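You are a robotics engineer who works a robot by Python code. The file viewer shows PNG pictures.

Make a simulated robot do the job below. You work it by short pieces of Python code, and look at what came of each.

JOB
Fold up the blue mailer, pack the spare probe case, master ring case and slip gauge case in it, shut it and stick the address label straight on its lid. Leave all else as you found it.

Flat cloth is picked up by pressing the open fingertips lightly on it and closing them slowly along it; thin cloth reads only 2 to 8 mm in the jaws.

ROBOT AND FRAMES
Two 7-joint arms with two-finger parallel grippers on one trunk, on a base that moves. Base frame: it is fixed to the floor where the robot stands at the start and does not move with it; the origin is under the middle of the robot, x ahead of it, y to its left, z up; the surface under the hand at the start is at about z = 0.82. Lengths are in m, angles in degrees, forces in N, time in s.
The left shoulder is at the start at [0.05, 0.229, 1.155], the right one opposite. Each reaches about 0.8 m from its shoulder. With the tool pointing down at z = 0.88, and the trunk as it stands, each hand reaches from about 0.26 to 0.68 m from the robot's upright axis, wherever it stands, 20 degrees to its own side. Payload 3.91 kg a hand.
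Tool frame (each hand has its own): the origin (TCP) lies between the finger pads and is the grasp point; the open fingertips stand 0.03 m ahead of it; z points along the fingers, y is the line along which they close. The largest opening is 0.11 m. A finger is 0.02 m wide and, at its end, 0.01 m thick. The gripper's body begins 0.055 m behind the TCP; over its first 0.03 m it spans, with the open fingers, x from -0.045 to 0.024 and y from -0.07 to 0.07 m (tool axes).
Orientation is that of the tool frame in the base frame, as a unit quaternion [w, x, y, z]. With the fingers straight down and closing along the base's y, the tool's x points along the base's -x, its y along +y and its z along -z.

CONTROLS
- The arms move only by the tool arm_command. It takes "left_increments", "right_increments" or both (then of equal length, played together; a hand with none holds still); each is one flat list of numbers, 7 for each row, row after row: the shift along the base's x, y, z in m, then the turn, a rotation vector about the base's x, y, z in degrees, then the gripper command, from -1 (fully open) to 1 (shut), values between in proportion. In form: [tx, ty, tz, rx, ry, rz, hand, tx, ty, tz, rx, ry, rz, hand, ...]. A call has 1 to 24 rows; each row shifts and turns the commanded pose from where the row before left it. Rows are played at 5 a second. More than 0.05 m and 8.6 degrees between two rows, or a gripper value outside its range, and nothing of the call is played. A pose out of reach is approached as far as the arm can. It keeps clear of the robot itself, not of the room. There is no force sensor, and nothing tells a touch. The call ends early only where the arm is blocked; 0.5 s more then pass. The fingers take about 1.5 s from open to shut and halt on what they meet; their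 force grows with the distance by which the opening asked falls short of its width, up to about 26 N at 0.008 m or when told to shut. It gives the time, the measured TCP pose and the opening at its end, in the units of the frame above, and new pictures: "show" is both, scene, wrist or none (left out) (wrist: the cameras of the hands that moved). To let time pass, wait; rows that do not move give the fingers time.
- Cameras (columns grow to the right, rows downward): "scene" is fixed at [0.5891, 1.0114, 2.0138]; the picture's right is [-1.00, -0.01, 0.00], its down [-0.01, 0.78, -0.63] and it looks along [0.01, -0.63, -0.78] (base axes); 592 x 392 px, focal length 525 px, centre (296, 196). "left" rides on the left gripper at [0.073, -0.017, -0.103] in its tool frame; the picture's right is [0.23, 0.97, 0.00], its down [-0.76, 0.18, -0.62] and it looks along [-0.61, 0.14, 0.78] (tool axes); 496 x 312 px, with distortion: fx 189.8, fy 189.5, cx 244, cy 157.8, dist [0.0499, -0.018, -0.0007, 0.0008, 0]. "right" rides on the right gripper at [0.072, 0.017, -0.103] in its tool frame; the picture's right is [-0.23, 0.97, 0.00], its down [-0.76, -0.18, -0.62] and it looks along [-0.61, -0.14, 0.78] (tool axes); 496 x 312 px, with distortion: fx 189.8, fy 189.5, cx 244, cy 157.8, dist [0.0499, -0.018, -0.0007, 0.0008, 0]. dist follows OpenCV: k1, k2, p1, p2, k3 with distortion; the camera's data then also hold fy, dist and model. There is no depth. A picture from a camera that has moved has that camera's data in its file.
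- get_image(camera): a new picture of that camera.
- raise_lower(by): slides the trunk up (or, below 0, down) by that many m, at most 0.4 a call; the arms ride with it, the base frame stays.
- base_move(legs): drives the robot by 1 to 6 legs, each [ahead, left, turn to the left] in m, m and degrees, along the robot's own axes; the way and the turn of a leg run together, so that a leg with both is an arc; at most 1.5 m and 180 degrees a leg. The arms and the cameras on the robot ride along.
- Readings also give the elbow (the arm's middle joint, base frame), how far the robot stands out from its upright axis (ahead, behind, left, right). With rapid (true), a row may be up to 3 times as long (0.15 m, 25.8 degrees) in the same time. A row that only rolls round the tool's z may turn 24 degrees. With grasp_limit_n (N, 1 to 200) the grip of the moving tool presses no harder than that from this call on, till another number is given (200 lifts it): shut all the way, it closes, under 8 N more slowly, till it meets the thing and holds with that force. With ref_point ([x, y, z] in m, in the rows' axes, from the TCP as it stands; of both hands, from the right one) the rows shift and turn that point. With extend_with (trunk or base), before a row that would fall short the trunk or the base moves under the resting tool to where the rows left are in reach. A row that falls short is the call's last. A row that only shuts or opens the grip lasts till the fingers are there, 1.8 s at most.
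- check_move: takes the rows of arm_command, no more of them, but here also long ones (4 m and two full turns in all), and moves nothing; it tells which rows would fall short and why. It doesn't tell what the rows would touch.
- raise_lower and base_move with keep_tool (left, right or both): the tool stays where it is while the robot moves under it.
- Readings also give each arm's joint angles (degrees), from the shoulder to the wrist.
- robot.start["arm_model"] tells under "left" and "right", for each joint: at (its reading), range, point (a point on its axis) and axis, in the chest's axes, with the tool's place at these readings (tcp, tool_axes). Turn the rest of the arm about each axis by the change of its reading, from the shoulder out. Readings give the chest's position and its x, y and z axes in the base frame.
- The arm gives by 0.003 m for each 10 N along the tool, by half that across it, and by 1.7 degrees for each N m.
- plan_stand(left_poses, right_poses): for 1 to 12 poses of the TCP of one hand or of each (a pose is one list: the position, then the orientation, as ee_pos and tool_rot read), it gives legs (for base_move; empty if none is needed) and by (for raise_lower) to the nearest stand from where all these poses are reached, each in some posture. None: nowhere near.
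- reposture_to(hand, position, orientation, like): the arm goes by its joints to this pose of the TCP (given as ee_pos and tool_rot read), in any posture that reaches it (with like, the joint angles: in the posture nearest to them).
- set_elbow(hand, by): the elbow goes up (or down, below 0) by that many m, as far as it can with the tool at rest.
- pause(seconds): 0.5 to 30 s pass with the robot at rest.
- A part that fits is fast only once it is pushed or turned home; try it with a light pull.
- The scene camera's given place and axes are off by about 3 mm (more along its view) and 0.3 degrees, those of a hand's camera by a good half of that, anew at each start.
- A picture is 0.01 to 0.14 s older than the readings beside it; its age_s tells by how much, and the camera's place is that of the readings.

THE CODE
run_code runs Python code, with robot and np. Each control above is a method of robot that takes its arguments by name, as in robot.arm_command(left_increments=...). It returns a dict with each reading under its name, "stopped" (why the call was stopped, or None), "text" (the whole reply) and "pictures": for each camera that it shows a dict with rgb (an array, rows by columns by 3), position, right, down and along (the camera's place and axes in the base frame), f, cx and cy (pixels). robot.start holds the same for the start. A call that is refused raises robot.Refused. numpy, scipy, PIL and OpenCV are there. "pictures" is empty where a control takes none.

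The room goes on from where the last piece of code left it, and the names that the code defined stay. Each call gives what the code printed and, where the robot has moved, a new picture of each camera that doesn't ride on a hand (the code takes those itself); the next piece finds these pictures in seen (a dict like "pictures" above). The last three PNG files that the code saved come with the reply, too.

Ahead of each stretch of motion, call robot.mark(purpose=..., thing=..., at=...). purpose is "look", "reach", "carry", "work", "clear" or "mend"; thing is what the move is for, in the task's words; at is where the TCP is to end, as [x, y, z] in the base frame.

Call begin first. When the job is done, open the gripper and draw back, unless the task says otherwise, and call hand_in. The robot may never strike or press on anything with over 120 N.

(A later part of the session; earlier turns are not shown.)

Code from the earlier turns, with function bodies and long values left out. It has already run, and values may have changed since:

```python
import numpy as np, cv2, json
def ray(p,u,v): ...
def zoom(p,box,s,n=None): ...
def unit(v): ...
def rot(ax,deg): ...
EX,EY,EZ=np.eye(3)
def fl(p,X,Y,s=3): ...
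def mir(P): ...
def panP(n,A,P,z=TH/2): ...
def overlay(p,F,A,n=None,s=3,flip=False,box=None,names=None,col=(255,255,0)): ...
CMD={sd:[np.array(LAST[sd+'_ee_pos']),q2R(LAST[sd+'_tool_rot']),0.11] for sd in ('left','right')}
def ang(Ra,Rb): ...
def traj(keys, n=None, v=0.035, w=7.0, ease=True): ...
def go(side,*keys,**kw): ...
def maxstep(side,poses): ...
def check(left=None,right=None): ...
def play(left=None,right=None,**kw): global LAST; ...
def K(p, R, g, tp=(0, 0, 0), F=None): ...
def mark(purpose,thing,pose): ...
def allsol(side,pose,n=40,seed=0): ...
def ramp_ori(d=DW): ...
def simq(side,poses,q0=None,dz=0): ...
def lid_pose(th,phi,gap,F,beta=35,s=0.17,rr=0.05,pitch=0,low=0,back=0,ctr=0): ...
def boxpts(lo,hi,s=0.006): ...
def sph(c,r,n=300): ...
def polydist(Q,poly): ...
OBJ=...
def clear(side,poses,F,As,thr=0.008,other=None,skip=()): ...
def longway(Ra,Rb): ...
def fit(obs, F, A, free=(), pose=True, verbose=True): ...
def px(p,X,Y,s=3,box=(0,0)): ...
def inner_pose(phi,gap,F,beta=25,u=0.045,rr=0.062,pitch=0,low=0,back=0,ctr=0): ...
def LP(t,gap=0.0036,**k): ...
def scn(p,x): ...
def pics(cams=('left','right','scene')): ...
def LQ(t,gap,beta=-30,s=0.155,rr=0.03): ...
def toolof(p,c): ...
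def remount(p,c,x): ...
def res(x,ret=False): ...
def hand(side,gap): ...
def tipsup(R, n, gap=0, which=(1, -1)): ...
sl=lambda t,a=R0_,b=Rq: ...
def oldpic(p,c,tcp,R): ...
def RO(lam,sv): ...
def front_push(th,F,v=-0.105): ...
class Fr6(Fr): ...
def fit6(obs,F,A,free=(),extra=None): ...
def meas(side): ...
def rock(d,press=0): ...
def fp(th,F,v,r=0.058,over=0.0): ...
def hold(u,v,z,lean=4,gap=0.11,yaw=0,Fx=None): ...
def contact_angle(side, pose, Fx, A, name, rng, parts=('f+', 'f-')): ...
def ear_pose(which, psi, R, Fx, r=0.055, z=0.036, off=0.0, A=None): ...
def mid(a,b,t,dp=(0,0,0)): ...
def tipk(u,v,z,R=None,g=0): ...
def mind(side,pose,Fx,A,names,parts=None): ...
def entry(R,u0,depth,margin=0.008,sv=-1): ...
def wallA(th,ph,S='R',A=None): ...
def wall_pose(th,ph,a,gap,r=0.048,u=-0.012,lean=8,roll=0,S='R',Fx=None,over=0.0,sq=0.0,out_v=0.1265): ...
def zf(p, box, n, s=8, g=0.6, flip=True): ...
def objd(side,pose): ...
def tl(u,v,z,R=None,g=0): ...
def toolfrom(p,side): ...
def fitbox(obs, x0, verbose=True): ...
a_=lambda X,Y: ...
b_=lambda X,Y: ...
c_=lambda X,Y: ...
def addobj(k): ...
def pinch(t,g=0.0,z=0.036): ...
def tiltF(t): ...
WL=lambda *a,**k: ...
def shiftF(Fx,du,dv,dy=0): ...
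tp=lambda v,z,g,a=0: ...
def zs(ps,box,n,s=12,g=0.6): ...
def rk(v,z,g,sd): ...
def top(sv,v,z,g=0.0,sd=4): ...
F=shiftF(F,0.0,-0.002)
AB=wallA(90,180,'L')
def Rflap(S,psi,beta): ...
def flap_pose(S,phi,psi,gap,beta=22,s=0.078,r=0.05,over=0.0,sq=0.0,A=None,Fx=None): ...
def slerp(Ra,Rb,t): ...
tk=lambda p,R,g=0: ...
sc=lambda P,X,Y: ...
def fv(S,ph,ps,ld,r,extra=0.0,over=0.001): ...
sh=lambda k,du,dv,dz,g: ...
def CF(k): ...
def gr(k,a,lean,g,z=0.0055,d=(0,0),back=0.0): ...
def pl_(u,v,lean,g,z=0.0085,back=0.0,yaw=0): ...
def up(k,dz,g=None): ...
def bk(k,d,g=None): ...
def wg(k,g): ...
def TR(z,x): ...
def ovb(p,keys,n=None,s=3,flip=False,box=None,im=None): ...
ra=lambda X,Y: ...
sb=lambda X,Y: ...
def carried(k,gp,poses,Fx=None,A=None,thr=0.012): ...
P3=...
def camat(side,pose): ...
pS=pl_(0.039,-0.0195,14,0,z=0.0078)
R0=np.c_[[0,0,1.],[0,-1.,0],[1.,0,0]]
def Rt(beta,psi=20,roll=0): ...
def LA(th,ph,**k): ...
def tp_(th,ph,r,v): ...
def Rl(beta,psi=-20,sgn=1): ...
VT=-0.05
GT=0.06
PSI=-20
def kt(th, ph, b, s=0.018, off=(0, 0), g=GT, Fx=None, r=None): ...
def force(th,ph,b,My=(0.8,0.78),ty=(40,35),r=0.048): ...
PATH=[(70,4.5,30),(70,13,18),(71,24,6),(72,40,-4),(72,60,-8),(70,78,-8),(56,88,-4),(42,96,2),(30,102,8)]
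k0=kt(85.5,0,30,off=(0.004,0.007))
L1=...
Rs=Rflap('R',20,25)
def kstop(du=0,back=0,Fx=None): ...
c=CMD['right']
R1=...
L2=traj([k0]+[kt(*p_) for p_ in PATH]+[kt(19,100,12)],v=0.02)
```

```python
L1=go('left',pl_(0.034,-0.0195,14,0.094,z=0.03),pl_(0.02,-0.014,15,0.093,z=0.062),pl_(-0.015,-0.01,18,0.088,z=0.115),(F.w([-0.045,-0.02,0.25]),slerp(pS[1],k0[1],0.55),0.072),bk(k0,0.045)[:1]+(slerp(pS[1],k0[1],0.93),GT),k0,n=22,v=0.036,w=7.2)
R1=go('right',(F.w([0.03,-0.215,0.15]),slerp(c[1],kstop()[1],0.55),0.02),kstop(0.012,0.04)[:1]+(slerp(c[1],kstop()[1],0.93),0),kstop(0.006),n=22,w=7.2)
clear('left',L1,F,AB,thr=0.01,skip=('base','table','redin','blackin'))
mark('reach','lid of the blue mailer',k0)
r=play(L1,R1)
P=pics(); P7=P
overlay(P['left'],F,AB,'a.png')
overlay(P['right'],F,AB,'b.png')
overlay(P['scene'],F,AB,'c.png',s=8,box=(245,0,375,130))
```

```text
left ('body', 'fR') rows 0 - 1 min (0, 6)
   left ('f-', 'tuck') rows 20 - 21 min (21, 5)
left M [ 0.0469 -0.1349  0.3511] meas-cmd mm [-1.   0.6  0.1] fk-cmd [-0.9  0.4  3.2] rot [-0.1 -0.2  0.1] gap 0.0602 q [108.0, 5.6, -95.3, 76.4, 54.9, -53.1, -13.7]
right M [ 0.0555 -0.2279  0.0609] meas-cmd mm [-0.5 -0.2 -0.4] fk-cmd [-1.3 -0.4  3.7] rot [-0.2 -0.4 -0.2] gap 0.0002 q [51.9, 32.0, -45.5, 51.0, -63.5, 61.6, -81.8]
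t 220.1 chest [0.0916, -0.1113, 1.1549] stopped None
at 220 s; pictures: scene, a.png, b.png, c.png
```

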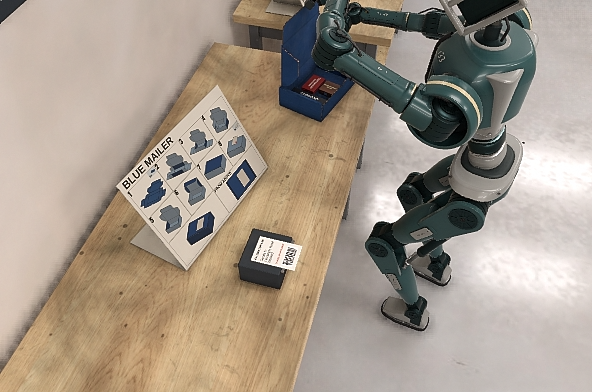

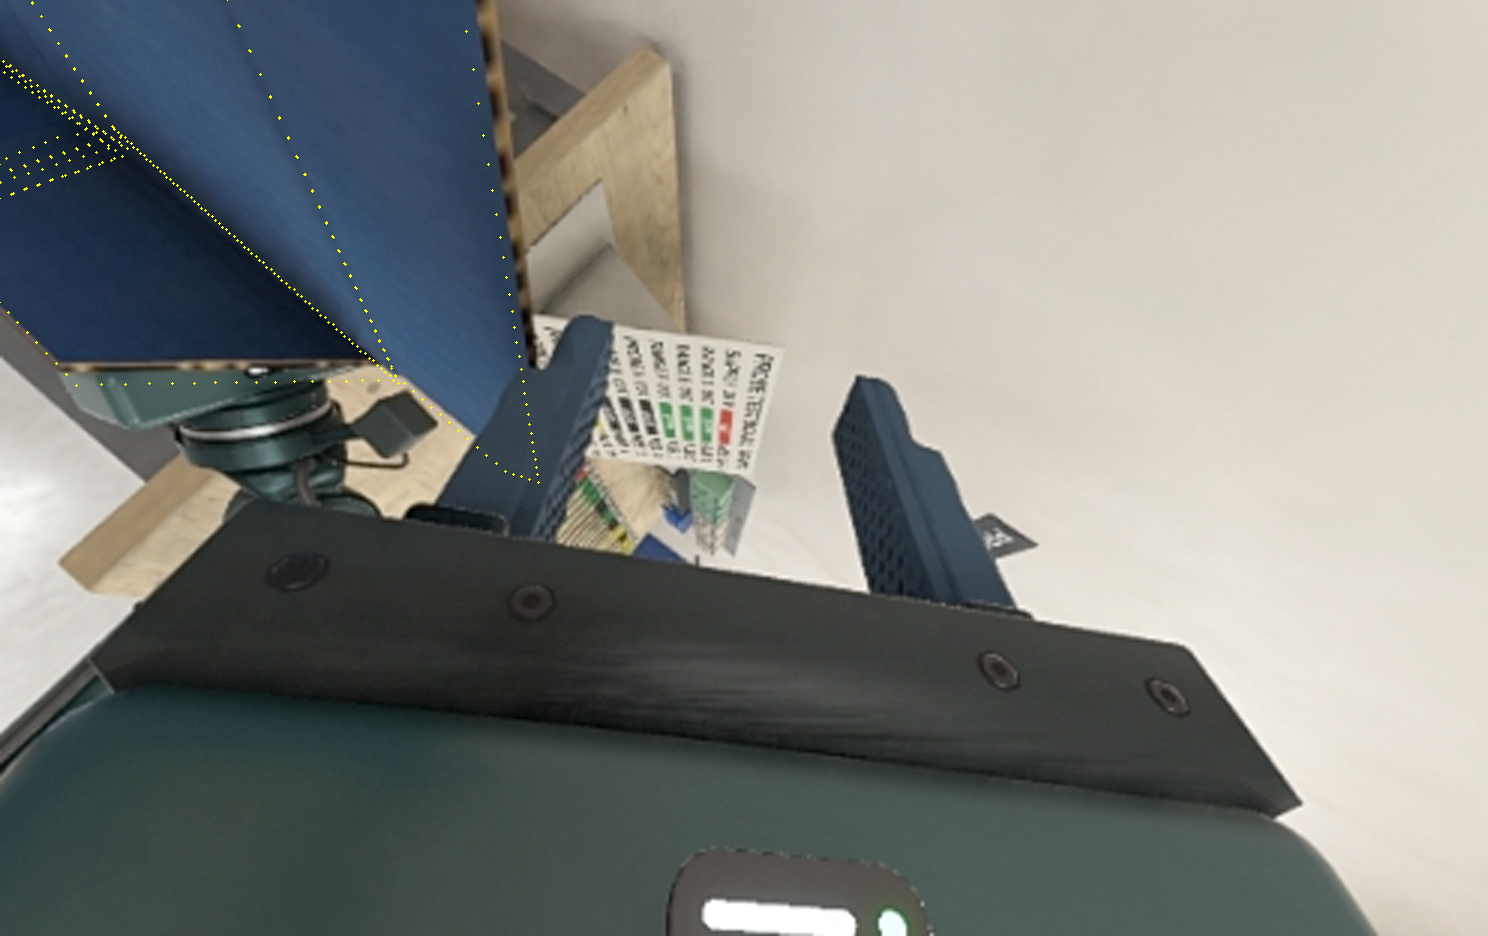

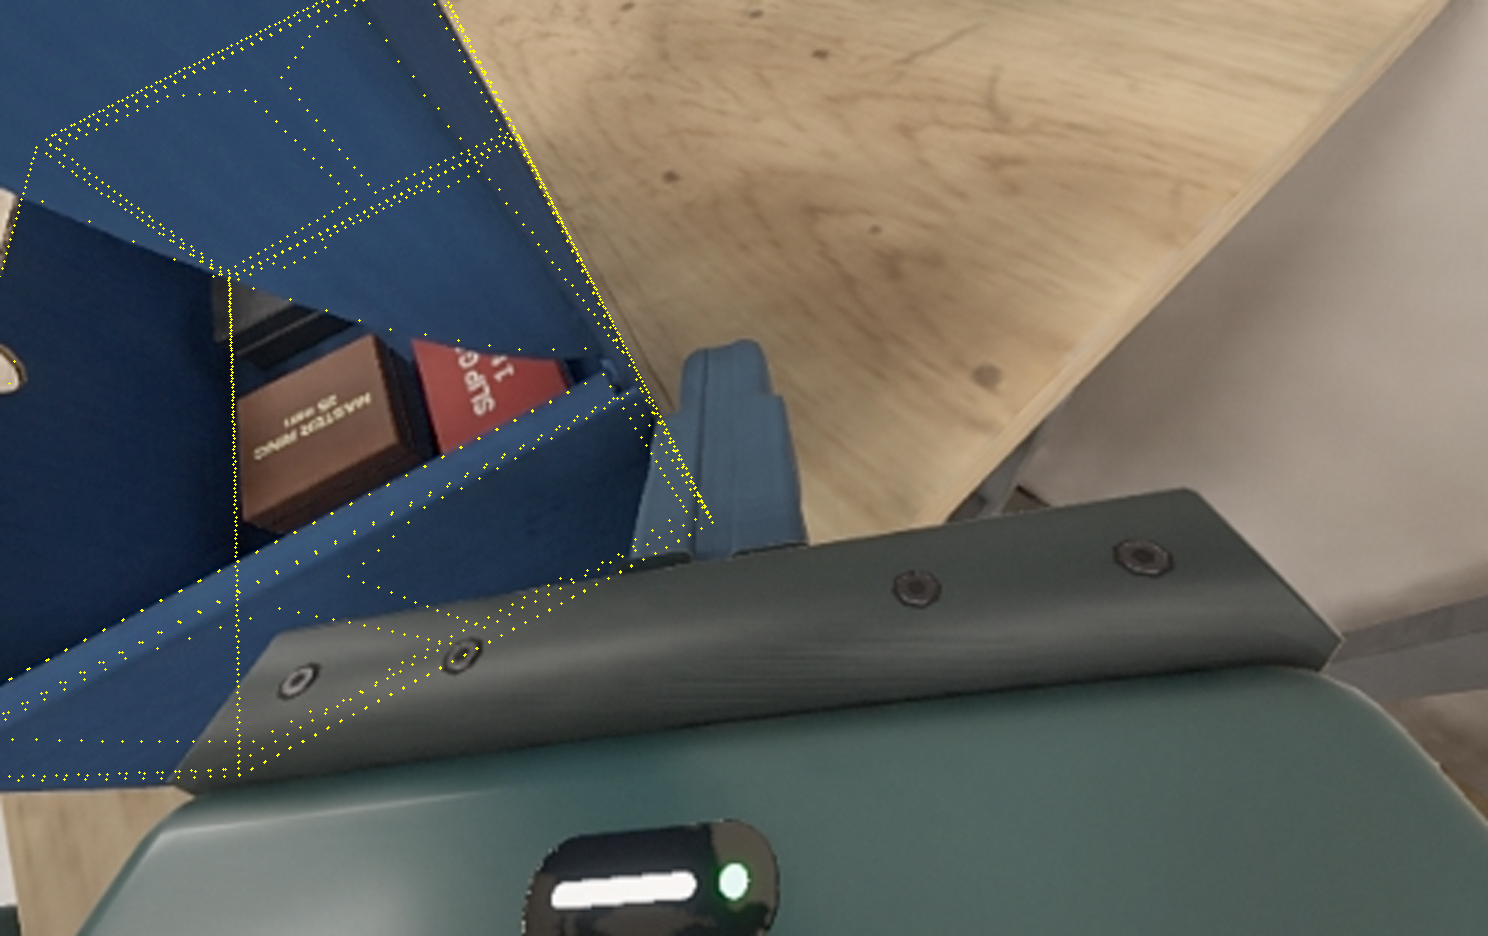

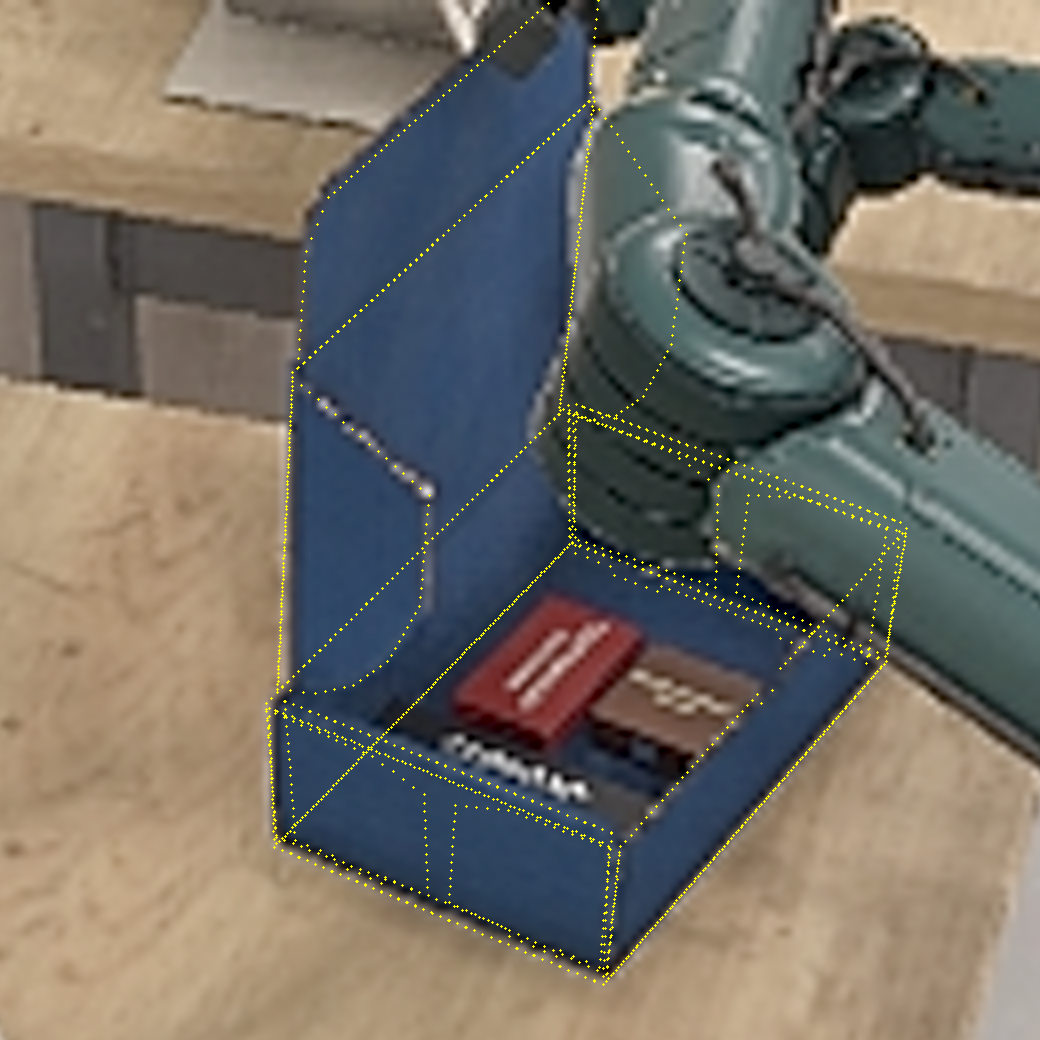

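```python
pl,pr,ps=P['left'],P['right'],P['scene']
def uz(p,u,v):
    o,d=ray(p,u,v); o=F.l(o); d=F.R.T@d; n=np.array([-d[2],d[0]]); n/=np.linalg.norm(n); return n,n@o[[0,2]],o,d
for nm,o in dict(L_far1=px(pl,497,10),L_far2=px(pl,517,190),L_far3=px(pl,535,340),L_near1=px(pl,478,10),L_near2=px(pl,505,190)).items():
    n,c_,o_,d_=uz(*o); print(nm,n.round(3),'z at u=.068:',round((c_-n[0]*0.068)/n[1],4),'at .072:',round((c_-n[0]*0.072)/n[1],4))
for nm,o in dict(R1=fl(P3['right'],148,286),R2=fl(P3['right'],120,288)).items():
    n,c_,o_,d_=uz(*o); print(nm,n.round(3),'z at u=.066:',round((c_-n[0]*0.066)/n[1],4),'at .070:',round((c_-n[0]*0.070)/n[1],4))
zoom(pl,(140,60,240,190),8,'a.png')
zoom(pr,(170,90,290,200),8,'b.png')
zoom(P3['scene'],(275,0,330,60),16,'c.png')
```

```text
L_far1 [0.748 0.663] z at u=.068: 0.3092 at .072: 0.3047
L_far2 [0.75  0.661] z at u=.068: 0.3089 at .072: 0.3044
L_far3 [0.75  0.662] z at u=.068: 0.3089 at .072: 0.3044
L_near1 [0.765 0.645] z at u=.068: 0.306 at .072: 0.3013
L_near2 [0.763 0.646] z at u=.068: 0.3063 at .072: 0.3016
R1 [-0.014  1.   ] z at u=.066: 0.3016 at .070: 0.3016
R2 [-0.017  1.   ] z at u=.066: 0.3021 at .070: 0.3022
at 220 s; pictures: a.png, b.png, c.png
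```

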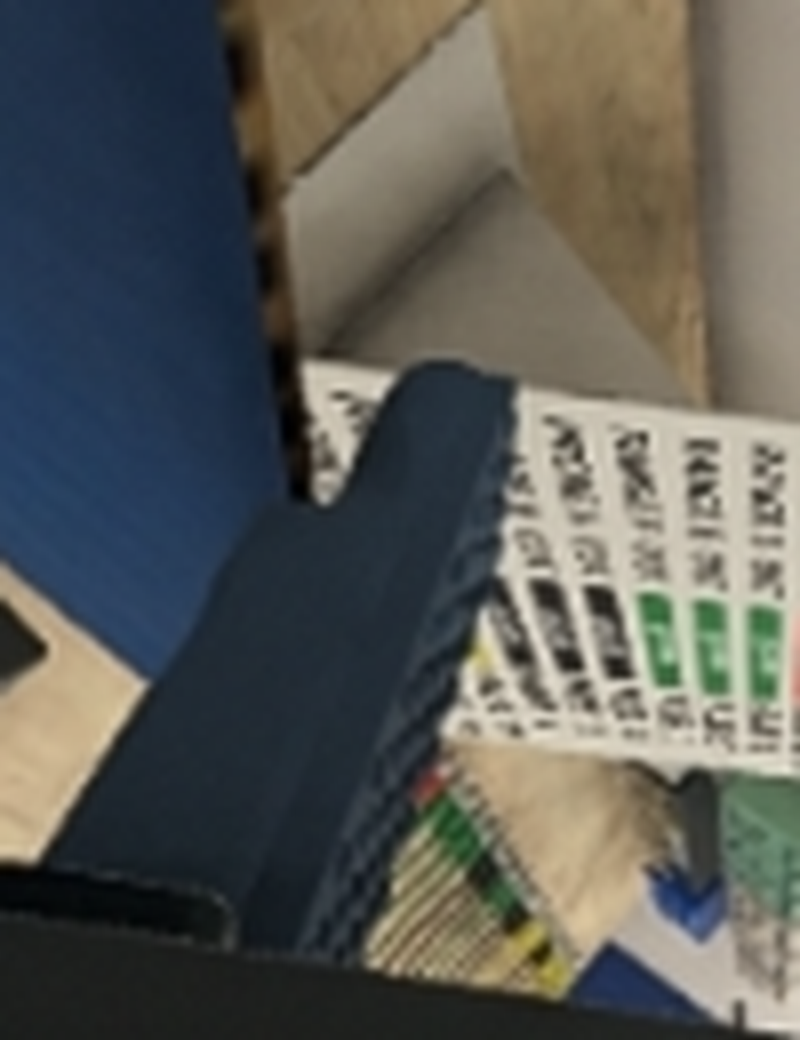

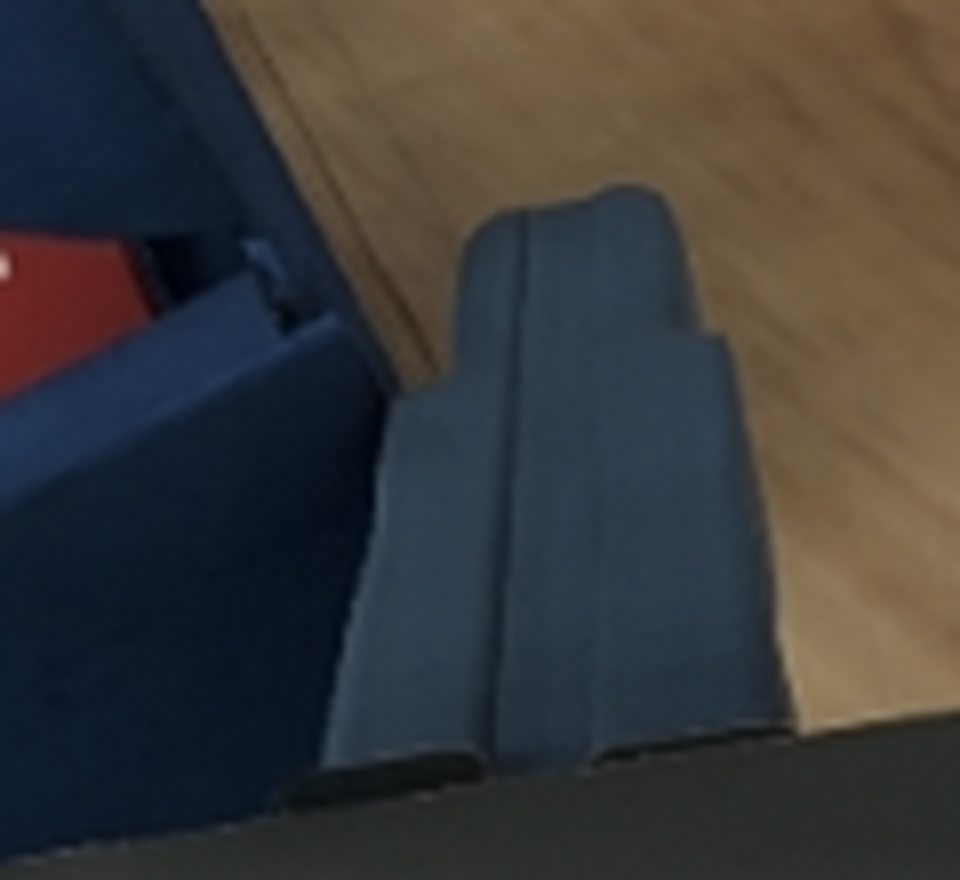

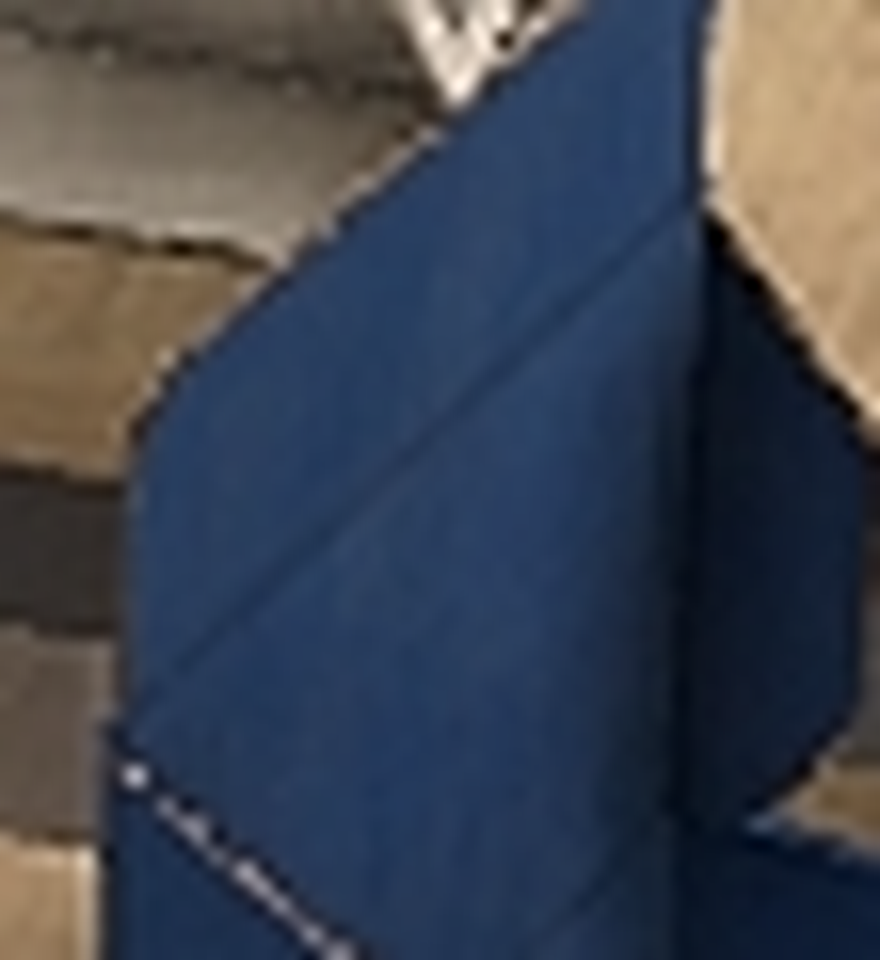

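```python
def tl(side,p,u,v,x=0.0095):
    o,d=ray(p,u,v); t,R_,_=meas(side); o=R_.T@(o-t); d=R_.T@d; return (o+d*(x-o[0])/d[0]).round(4)
rb=lambda X,Y:px(pr,X,Y,8,(170,90)); la=lambda X,Y:px(pl,X,Y,8,(140,60))
for nm,o in dict(tipmid=rb(530,208),tipL=rb(468,240),tipR=rb(668,205),notchL=rb(450,378),stepL=rb(395,402),notchR=rb(697,332),stepR=rb(724,337),baseL=rb(325,765),baseR=rb(795,735)).items(): print(nm,tl('right',*o),tl('right',*o,x=0.007))
for nm,o in dict(tip=la(440,362),tipo=la(400,380),notch=la(345,495),step=la(265,507),inner=la(518,385)).items(): print(nm,tl('left',*o),tl('left',*o,x=0.007))
t,R_,_=meas('right')
for z in (0.05,0.06,0.07): print(z,(R_.T@(F.w(np.array([[0.0858,-0.1245,z],[0.082,-0.128,z]]))-t).T).T.round(4).tolist())
t,R_,_=meas('left')
print((R_.T@(F.w(np.array([[0.0725,v,0.304] for v in (-0.035,-0.045,-0.055,-0.065)]))-t).T).T.round(4))
```

```text
tipmid [ 0.0095 -0.0039  0.0295] [ 0.007  -0.0048  0.035 ]
tipL [ 0.0095 -0.0097  0.0256] [ 0.007  -0.0109  0.0309]
tipR [0.0095 0.0092 0.024 ] [0.007  0.0088 0.0292]
notchL [ 0.0095 -0.0095  0.0014] [ 0.007  -0.0106  0.0057]
stepL [ 0.0095 -0.0139 -0.0006] [ 0.007  -0.0152  0.0036]
notchR [0.0095 0.0108 0.0009] [0.007  0.0105 0.0051]
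stepR [ 0.0095  0.0128 -0.0007] [0.007  0.0126 0.0035]
baseL [ 0.0095 -0.0137 -0.0403] [ 0.007  -0.015  -0.0377]
baseR [ 0.0095  0.0141 -0.044 ] [ 0.007   0.0139 -0.0415]
tip [ 0.0095 -0.0387  0.0286] [ 0.007  -0.0396  0.0338]
tipo [ 0.0095 -0.0411  0.0235] [ 0.007  -0.042   0.0285]
notch [ 0.0095 -0.0406  0.003 ] [ 0.007  -0.0416  0.0072]
step [ 0.0095 -0.0453 -0.0009] [ 0.007  -0.0465  0.0031]
inner [ 0.0095 -0.0316  0.0275] [ 0.007  -0.0322  0.0326]
0.05 [[-0.006, -0.0149, 0.0128], [-0.0079, -0.0173, 0.0086]]
0.06 [[0.0031, -0.0149, 0.0086], [0.0012, -0.0172, 0.0044]]
0.07 [[0.0122, -0.0148, 0.0043], [0.0102, -0.0171, 0.0002]]
[[ 0.0153 -0.0457  0.0103]
 [ 0.0059 -0.0457  0.0137]
 [-0.0035 -0.0458  0.0171]
 [-0.0129 -0.0458  0.0205]]
at 220 s; pictures: none, as the robot has not moved
```

```python
keys=[kt(86.5,0,30,off=(0,-0.001)),kt(78,2,30,off=(0,-0.0015)),kt(70,4.5,29,off=(0.0005,-0.0015)),kt(70,13,18,off=(0.001,-0.002)),kt(71,24,7,off=(0.001,-0.003)),kt(72,38,-2,off=(0.0015,-0.003))]
L2=go('left',*keys,v=0.016,w=6.5)
R2=go('right',kstop(0.001,0.005),n=3)
print(len(L2),maxstep('left',L2))
mark('work','tuck flap of the blue mailer lid',L2[-1])
r=play(L2,R2)
P=pics(); P8=P; A_=LA(72,38)
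overlay(P['left'],F,A_,'a.png',names=['lid','tuck','fR','back','sR'])
overlay(P['right'],F,A_,'b.png',names=['lid','tuck','fR','back','sR','front'])
overlay(P['scene'],F,A_,'c.png',s=8,box=(245,0,375,130),names=['lid','tuck','fL','back','sL','front'])
```

```text
12 (np.float64(0.0187), np.float64(6.16))
left M [-0.0701 -0.1295  0.3092] meas-cmd mm [-4.5 -1.   4.2] fk-cmd [-2.9 -0.5  6.9] rot [-0.2 -0.4 -0.3] gap 0.0585 q [104.3, 6.7, -109.2, 109.8, 1.6, -79.8, 21.2]
right M [ 0.0475 -0.2323  0.0641] meas-cmd mm [-1.7 -0.8  0.7] fk-cmd [-0.9 -1.2  2.7] rot [-0.2 -0.5 -0.3] gap 0.0002 q [50.8, 33.6, -45.3, 53.4, -63.2, 61.3, -81.2]
t 223.0 chest [0.0917, -0.1093, 1.1551] stopped None
at 223 s; pictures: scene, a.png, b.png, c.png
```

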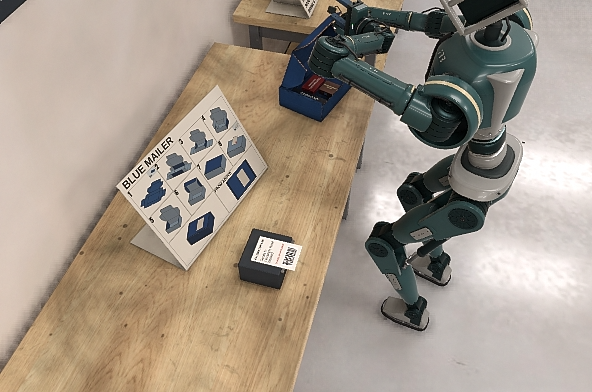

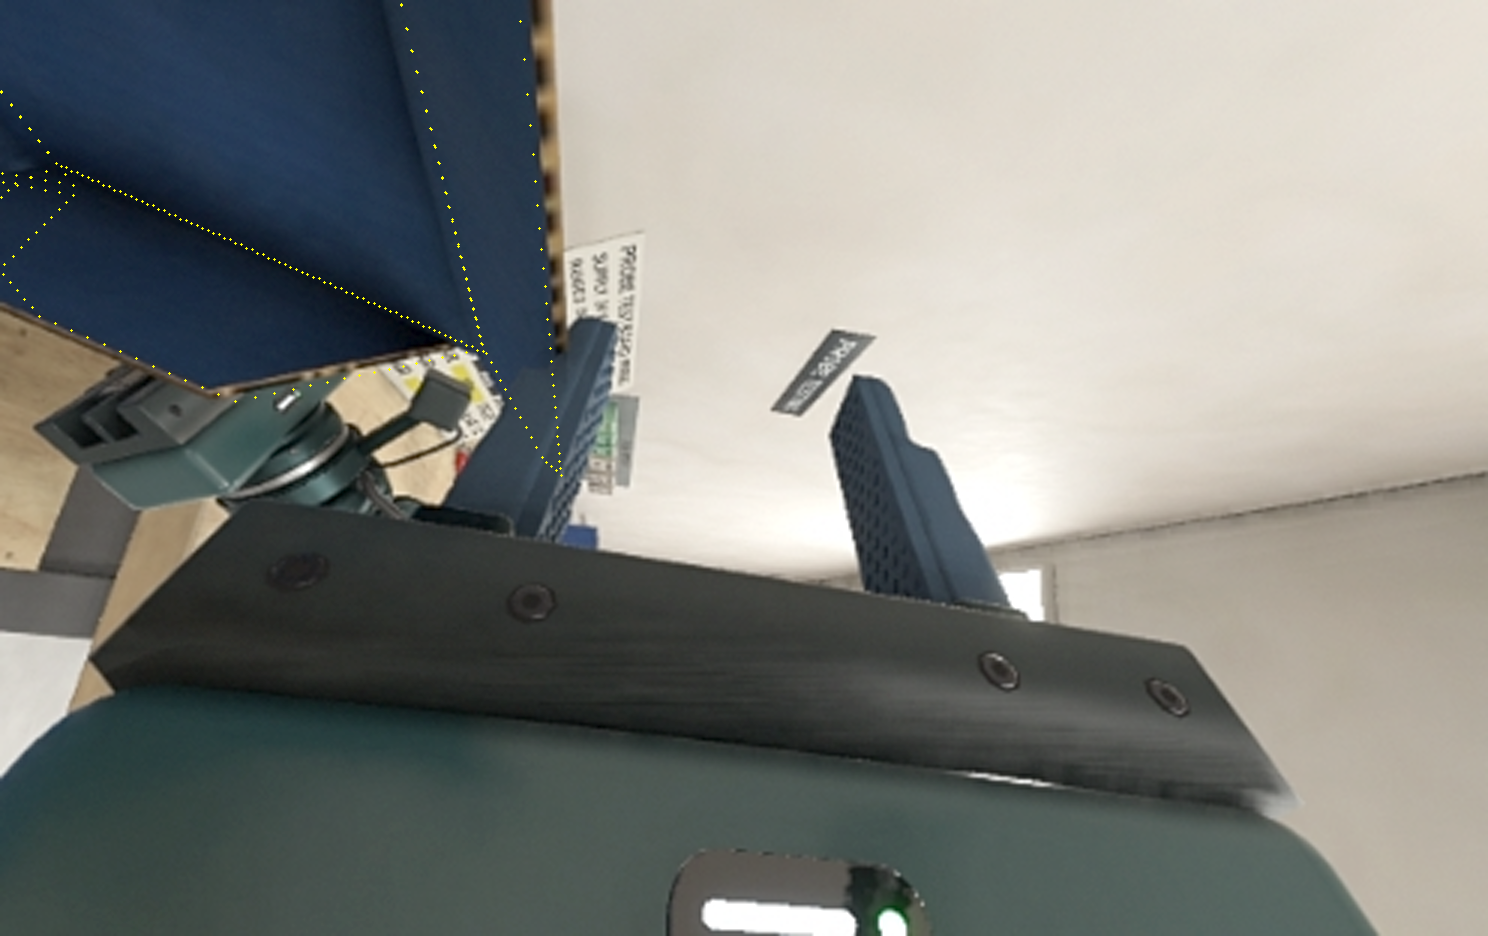

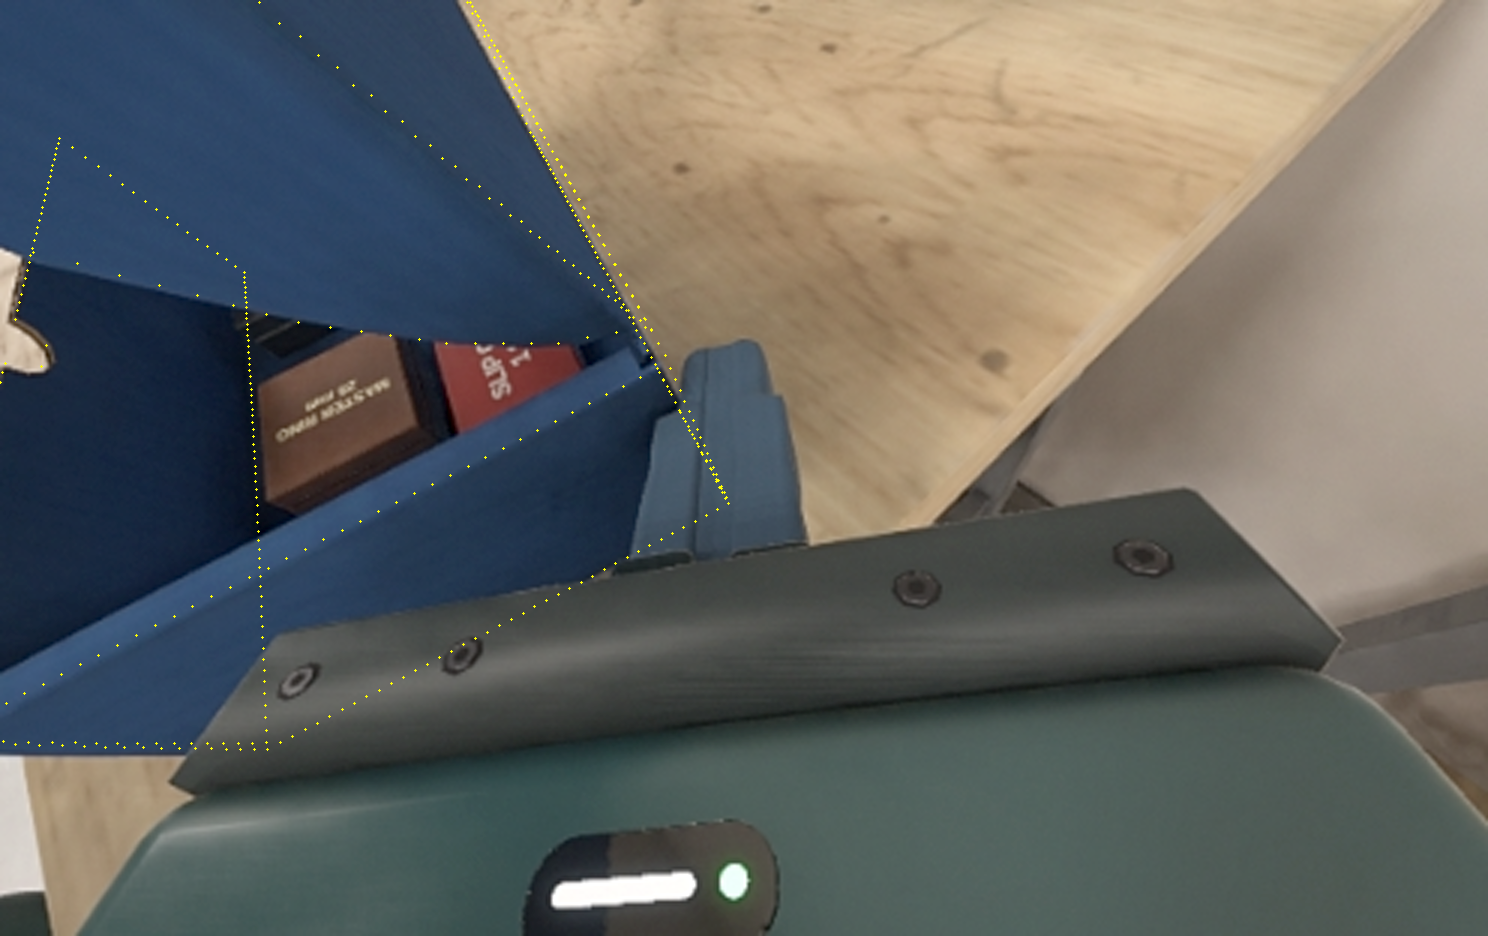

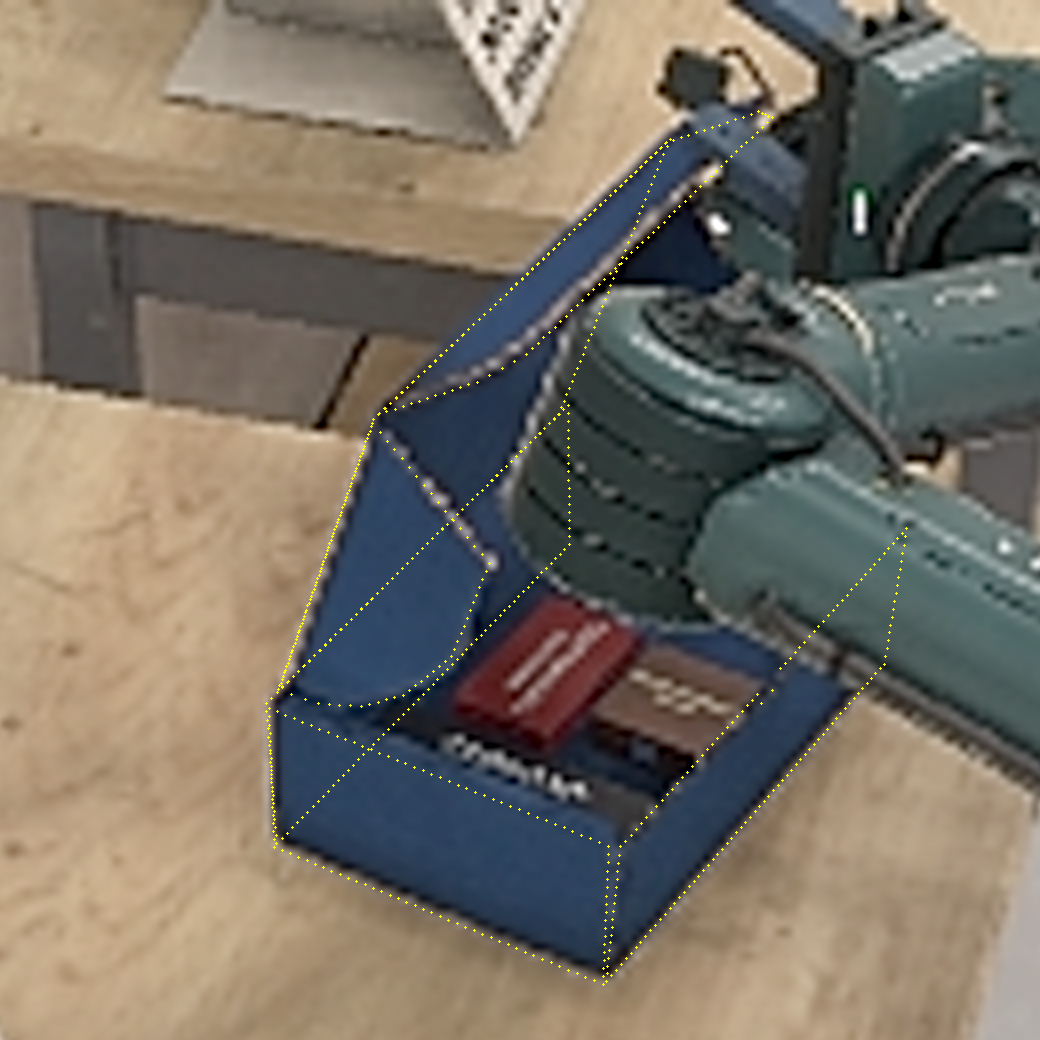

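```python
pl=P['left']
t,R_,g_=meas('left')
def linept(p,pts,side='left'):
    # plane through the camera and an image line, in tool frame
    t,R_,_=meas(side); ds=[R_.T@ray(*px(p,*q_))[1] for q_ in pts]; o=R_.T@(p['position']-t); n=unit(np.cross(ds[0],ds[-1])); return n,n@o
n,c_=linept(pl,[(553,10),(567,340)])
for x_ in (-0.0095,0,0.0095): print(x_,[round((c_-n[0]*x_-n[1]*y_)/n[2],4) for y_ in (-0.0385,-0.039,-0.04)])
for nm,o in dict(e1=px(pl,553,10),e2=px(pl,567,340),c1=px(pl,385,10),c2=px(pl,465,330)).items():
    n,c_,o_,d_=uz(*o); print(nm,n.round(3),round(c_,4))
Fx,Ax=fit([sc(P,493,564)+('fL',(0.29,0.179)),sc(P,379,414)+('lid',(0.318,0.1145)),px(pl,215,394)+('fR',(0.29,-0.179)),px(pl,468,343)+('lid',(0.318,-0.1145)),sc(P,774,121)+('tuck',(0.383,-0.1))],F,A_,free=('lid','tuck'),pose=False)
print('theta',180-88-Ax['lid'], tp_(180-88-Ax['lid'],Ax['tuck'],0.068,VT))
zoom(pl,(140,60,240,190),8,'a.png')
```

```text
-0.0095 [np.float64(0.0158), np.float64(0.0178), np.float64(0.0219)]
0 [np.float64(0.0127), np.float64(0.0147), np.float64(0.0189)]
0.0095 [np.float64(0.0096), np.float64(0.0117), np.float64(0.0158)]
e1 [0.209 0.978] 0.2613
e2 [0.213 0.977] 0.2606
c1 [0.413 0.911] 0.2205
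c2 [0.418 0.908] 0.2194
in M: [-0.0324 -0.0841  0.    ] dyaw -3.51 {'lid': np.float64(20.6), 'tuck': np.float64(38.5)} res mm [0.2 0.8 3.2 5.1 0.5]
theta 71.35277942862078 [-0.02317202 -0.05        0.2671509 ]
at 223 s; pictures: a.png
```

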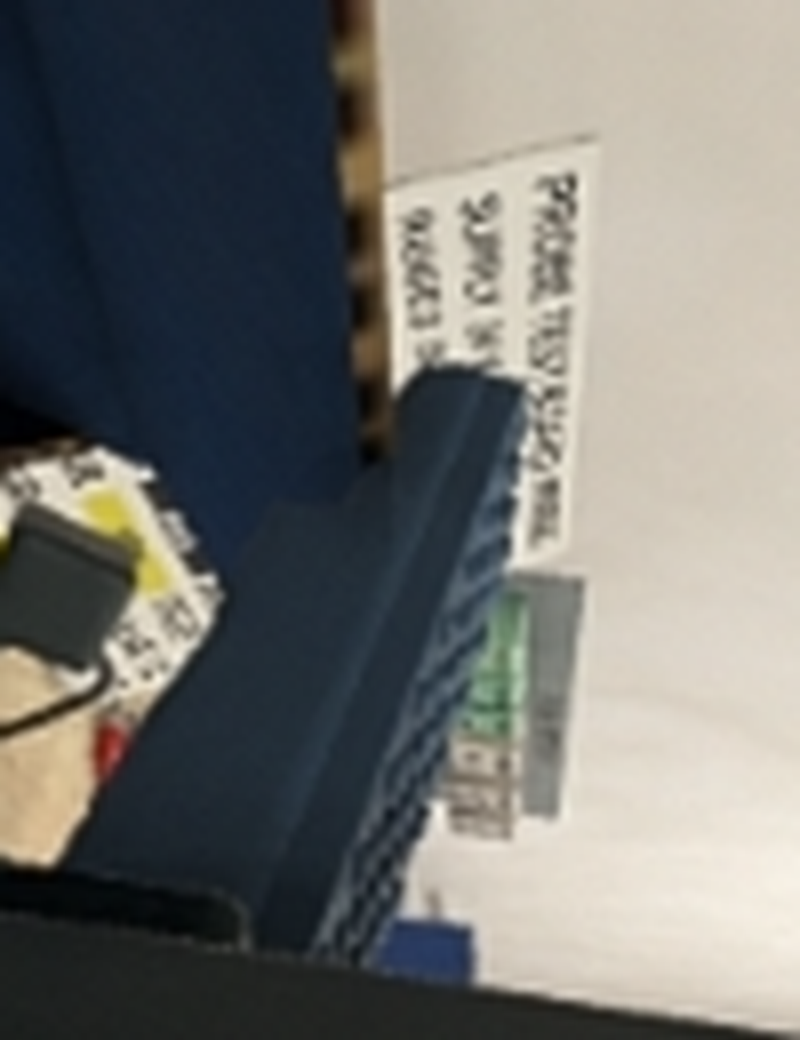

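```python
S_=0.0145
keys=[kt(72,58,-8,S_,off=(0.003,-0.002)),kt(70.5,78,-8,S_,off=(0.003,-0.002)),kt(58,87,-4,S_,off=(0.0035,-0.0015)),kt(44,94,1,S_,off=(0.004,-0.0015))]
L3=go('left',*keys,v=0.015,w=6)
print(len(L3),maxstep('left',L3),[F.l(k[0]).round(3).tolist() for k in [CMD['left']]+keys])
mark('work','lid of the blue mailer',L3[-1])
r=play(L3)
P=pics(); P9=P; A_=LA(44,94)
overlay(P['left'],F,A_,'a.png',names=['lid','tuck','fR','front','sR'])
overlay(P['right'],F,A_,'b.png',names=['lid','tuck','fR','back','sR','front'])
overlay(P['scene'],F,A_,'c.png',s=8,box=(245,0,375,130),names=['lid','tuck','fL','back','sL','front'])
```

```text
11 (np.float64(0.0147), np.float64(2.68)) [[-0.03, -0.046, 0.305], [-0.046, -0.045, 0.283], [-0.052, -0.045, 0.256], [-0.075, -0.045, 0.225], [-0.091, -0.045, 0.189]]
left M [-0.1269 -0.1243  0.1907] meas-cmd mm [-1.3 -0.6  2.1] fk-cmd [-1.8 -0.6  2.8] rot [-0.4 -0.2 -0.2] gap 0.0597 q [90.3, 1.4, -118.6, 113.2, -9.6, -92.8, 27.0]
right M [ 0.0477 -0.2324  0.0642] meas-cmd mm [-1.4 -0.9  0.8] fk-cmd [-0.8 -1.2  1.6] rot [-0.2 -0.5 -0.3] gap 0.0002 q [50.8, 33.5, -45.3, 53.2, -63.2, 61.3, -81.4]
t 225.8 chest [0.0929, -0.1095, 1.1566] stopped None
at 226 s; pictures: scene, a.png, b.png, c.png
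```

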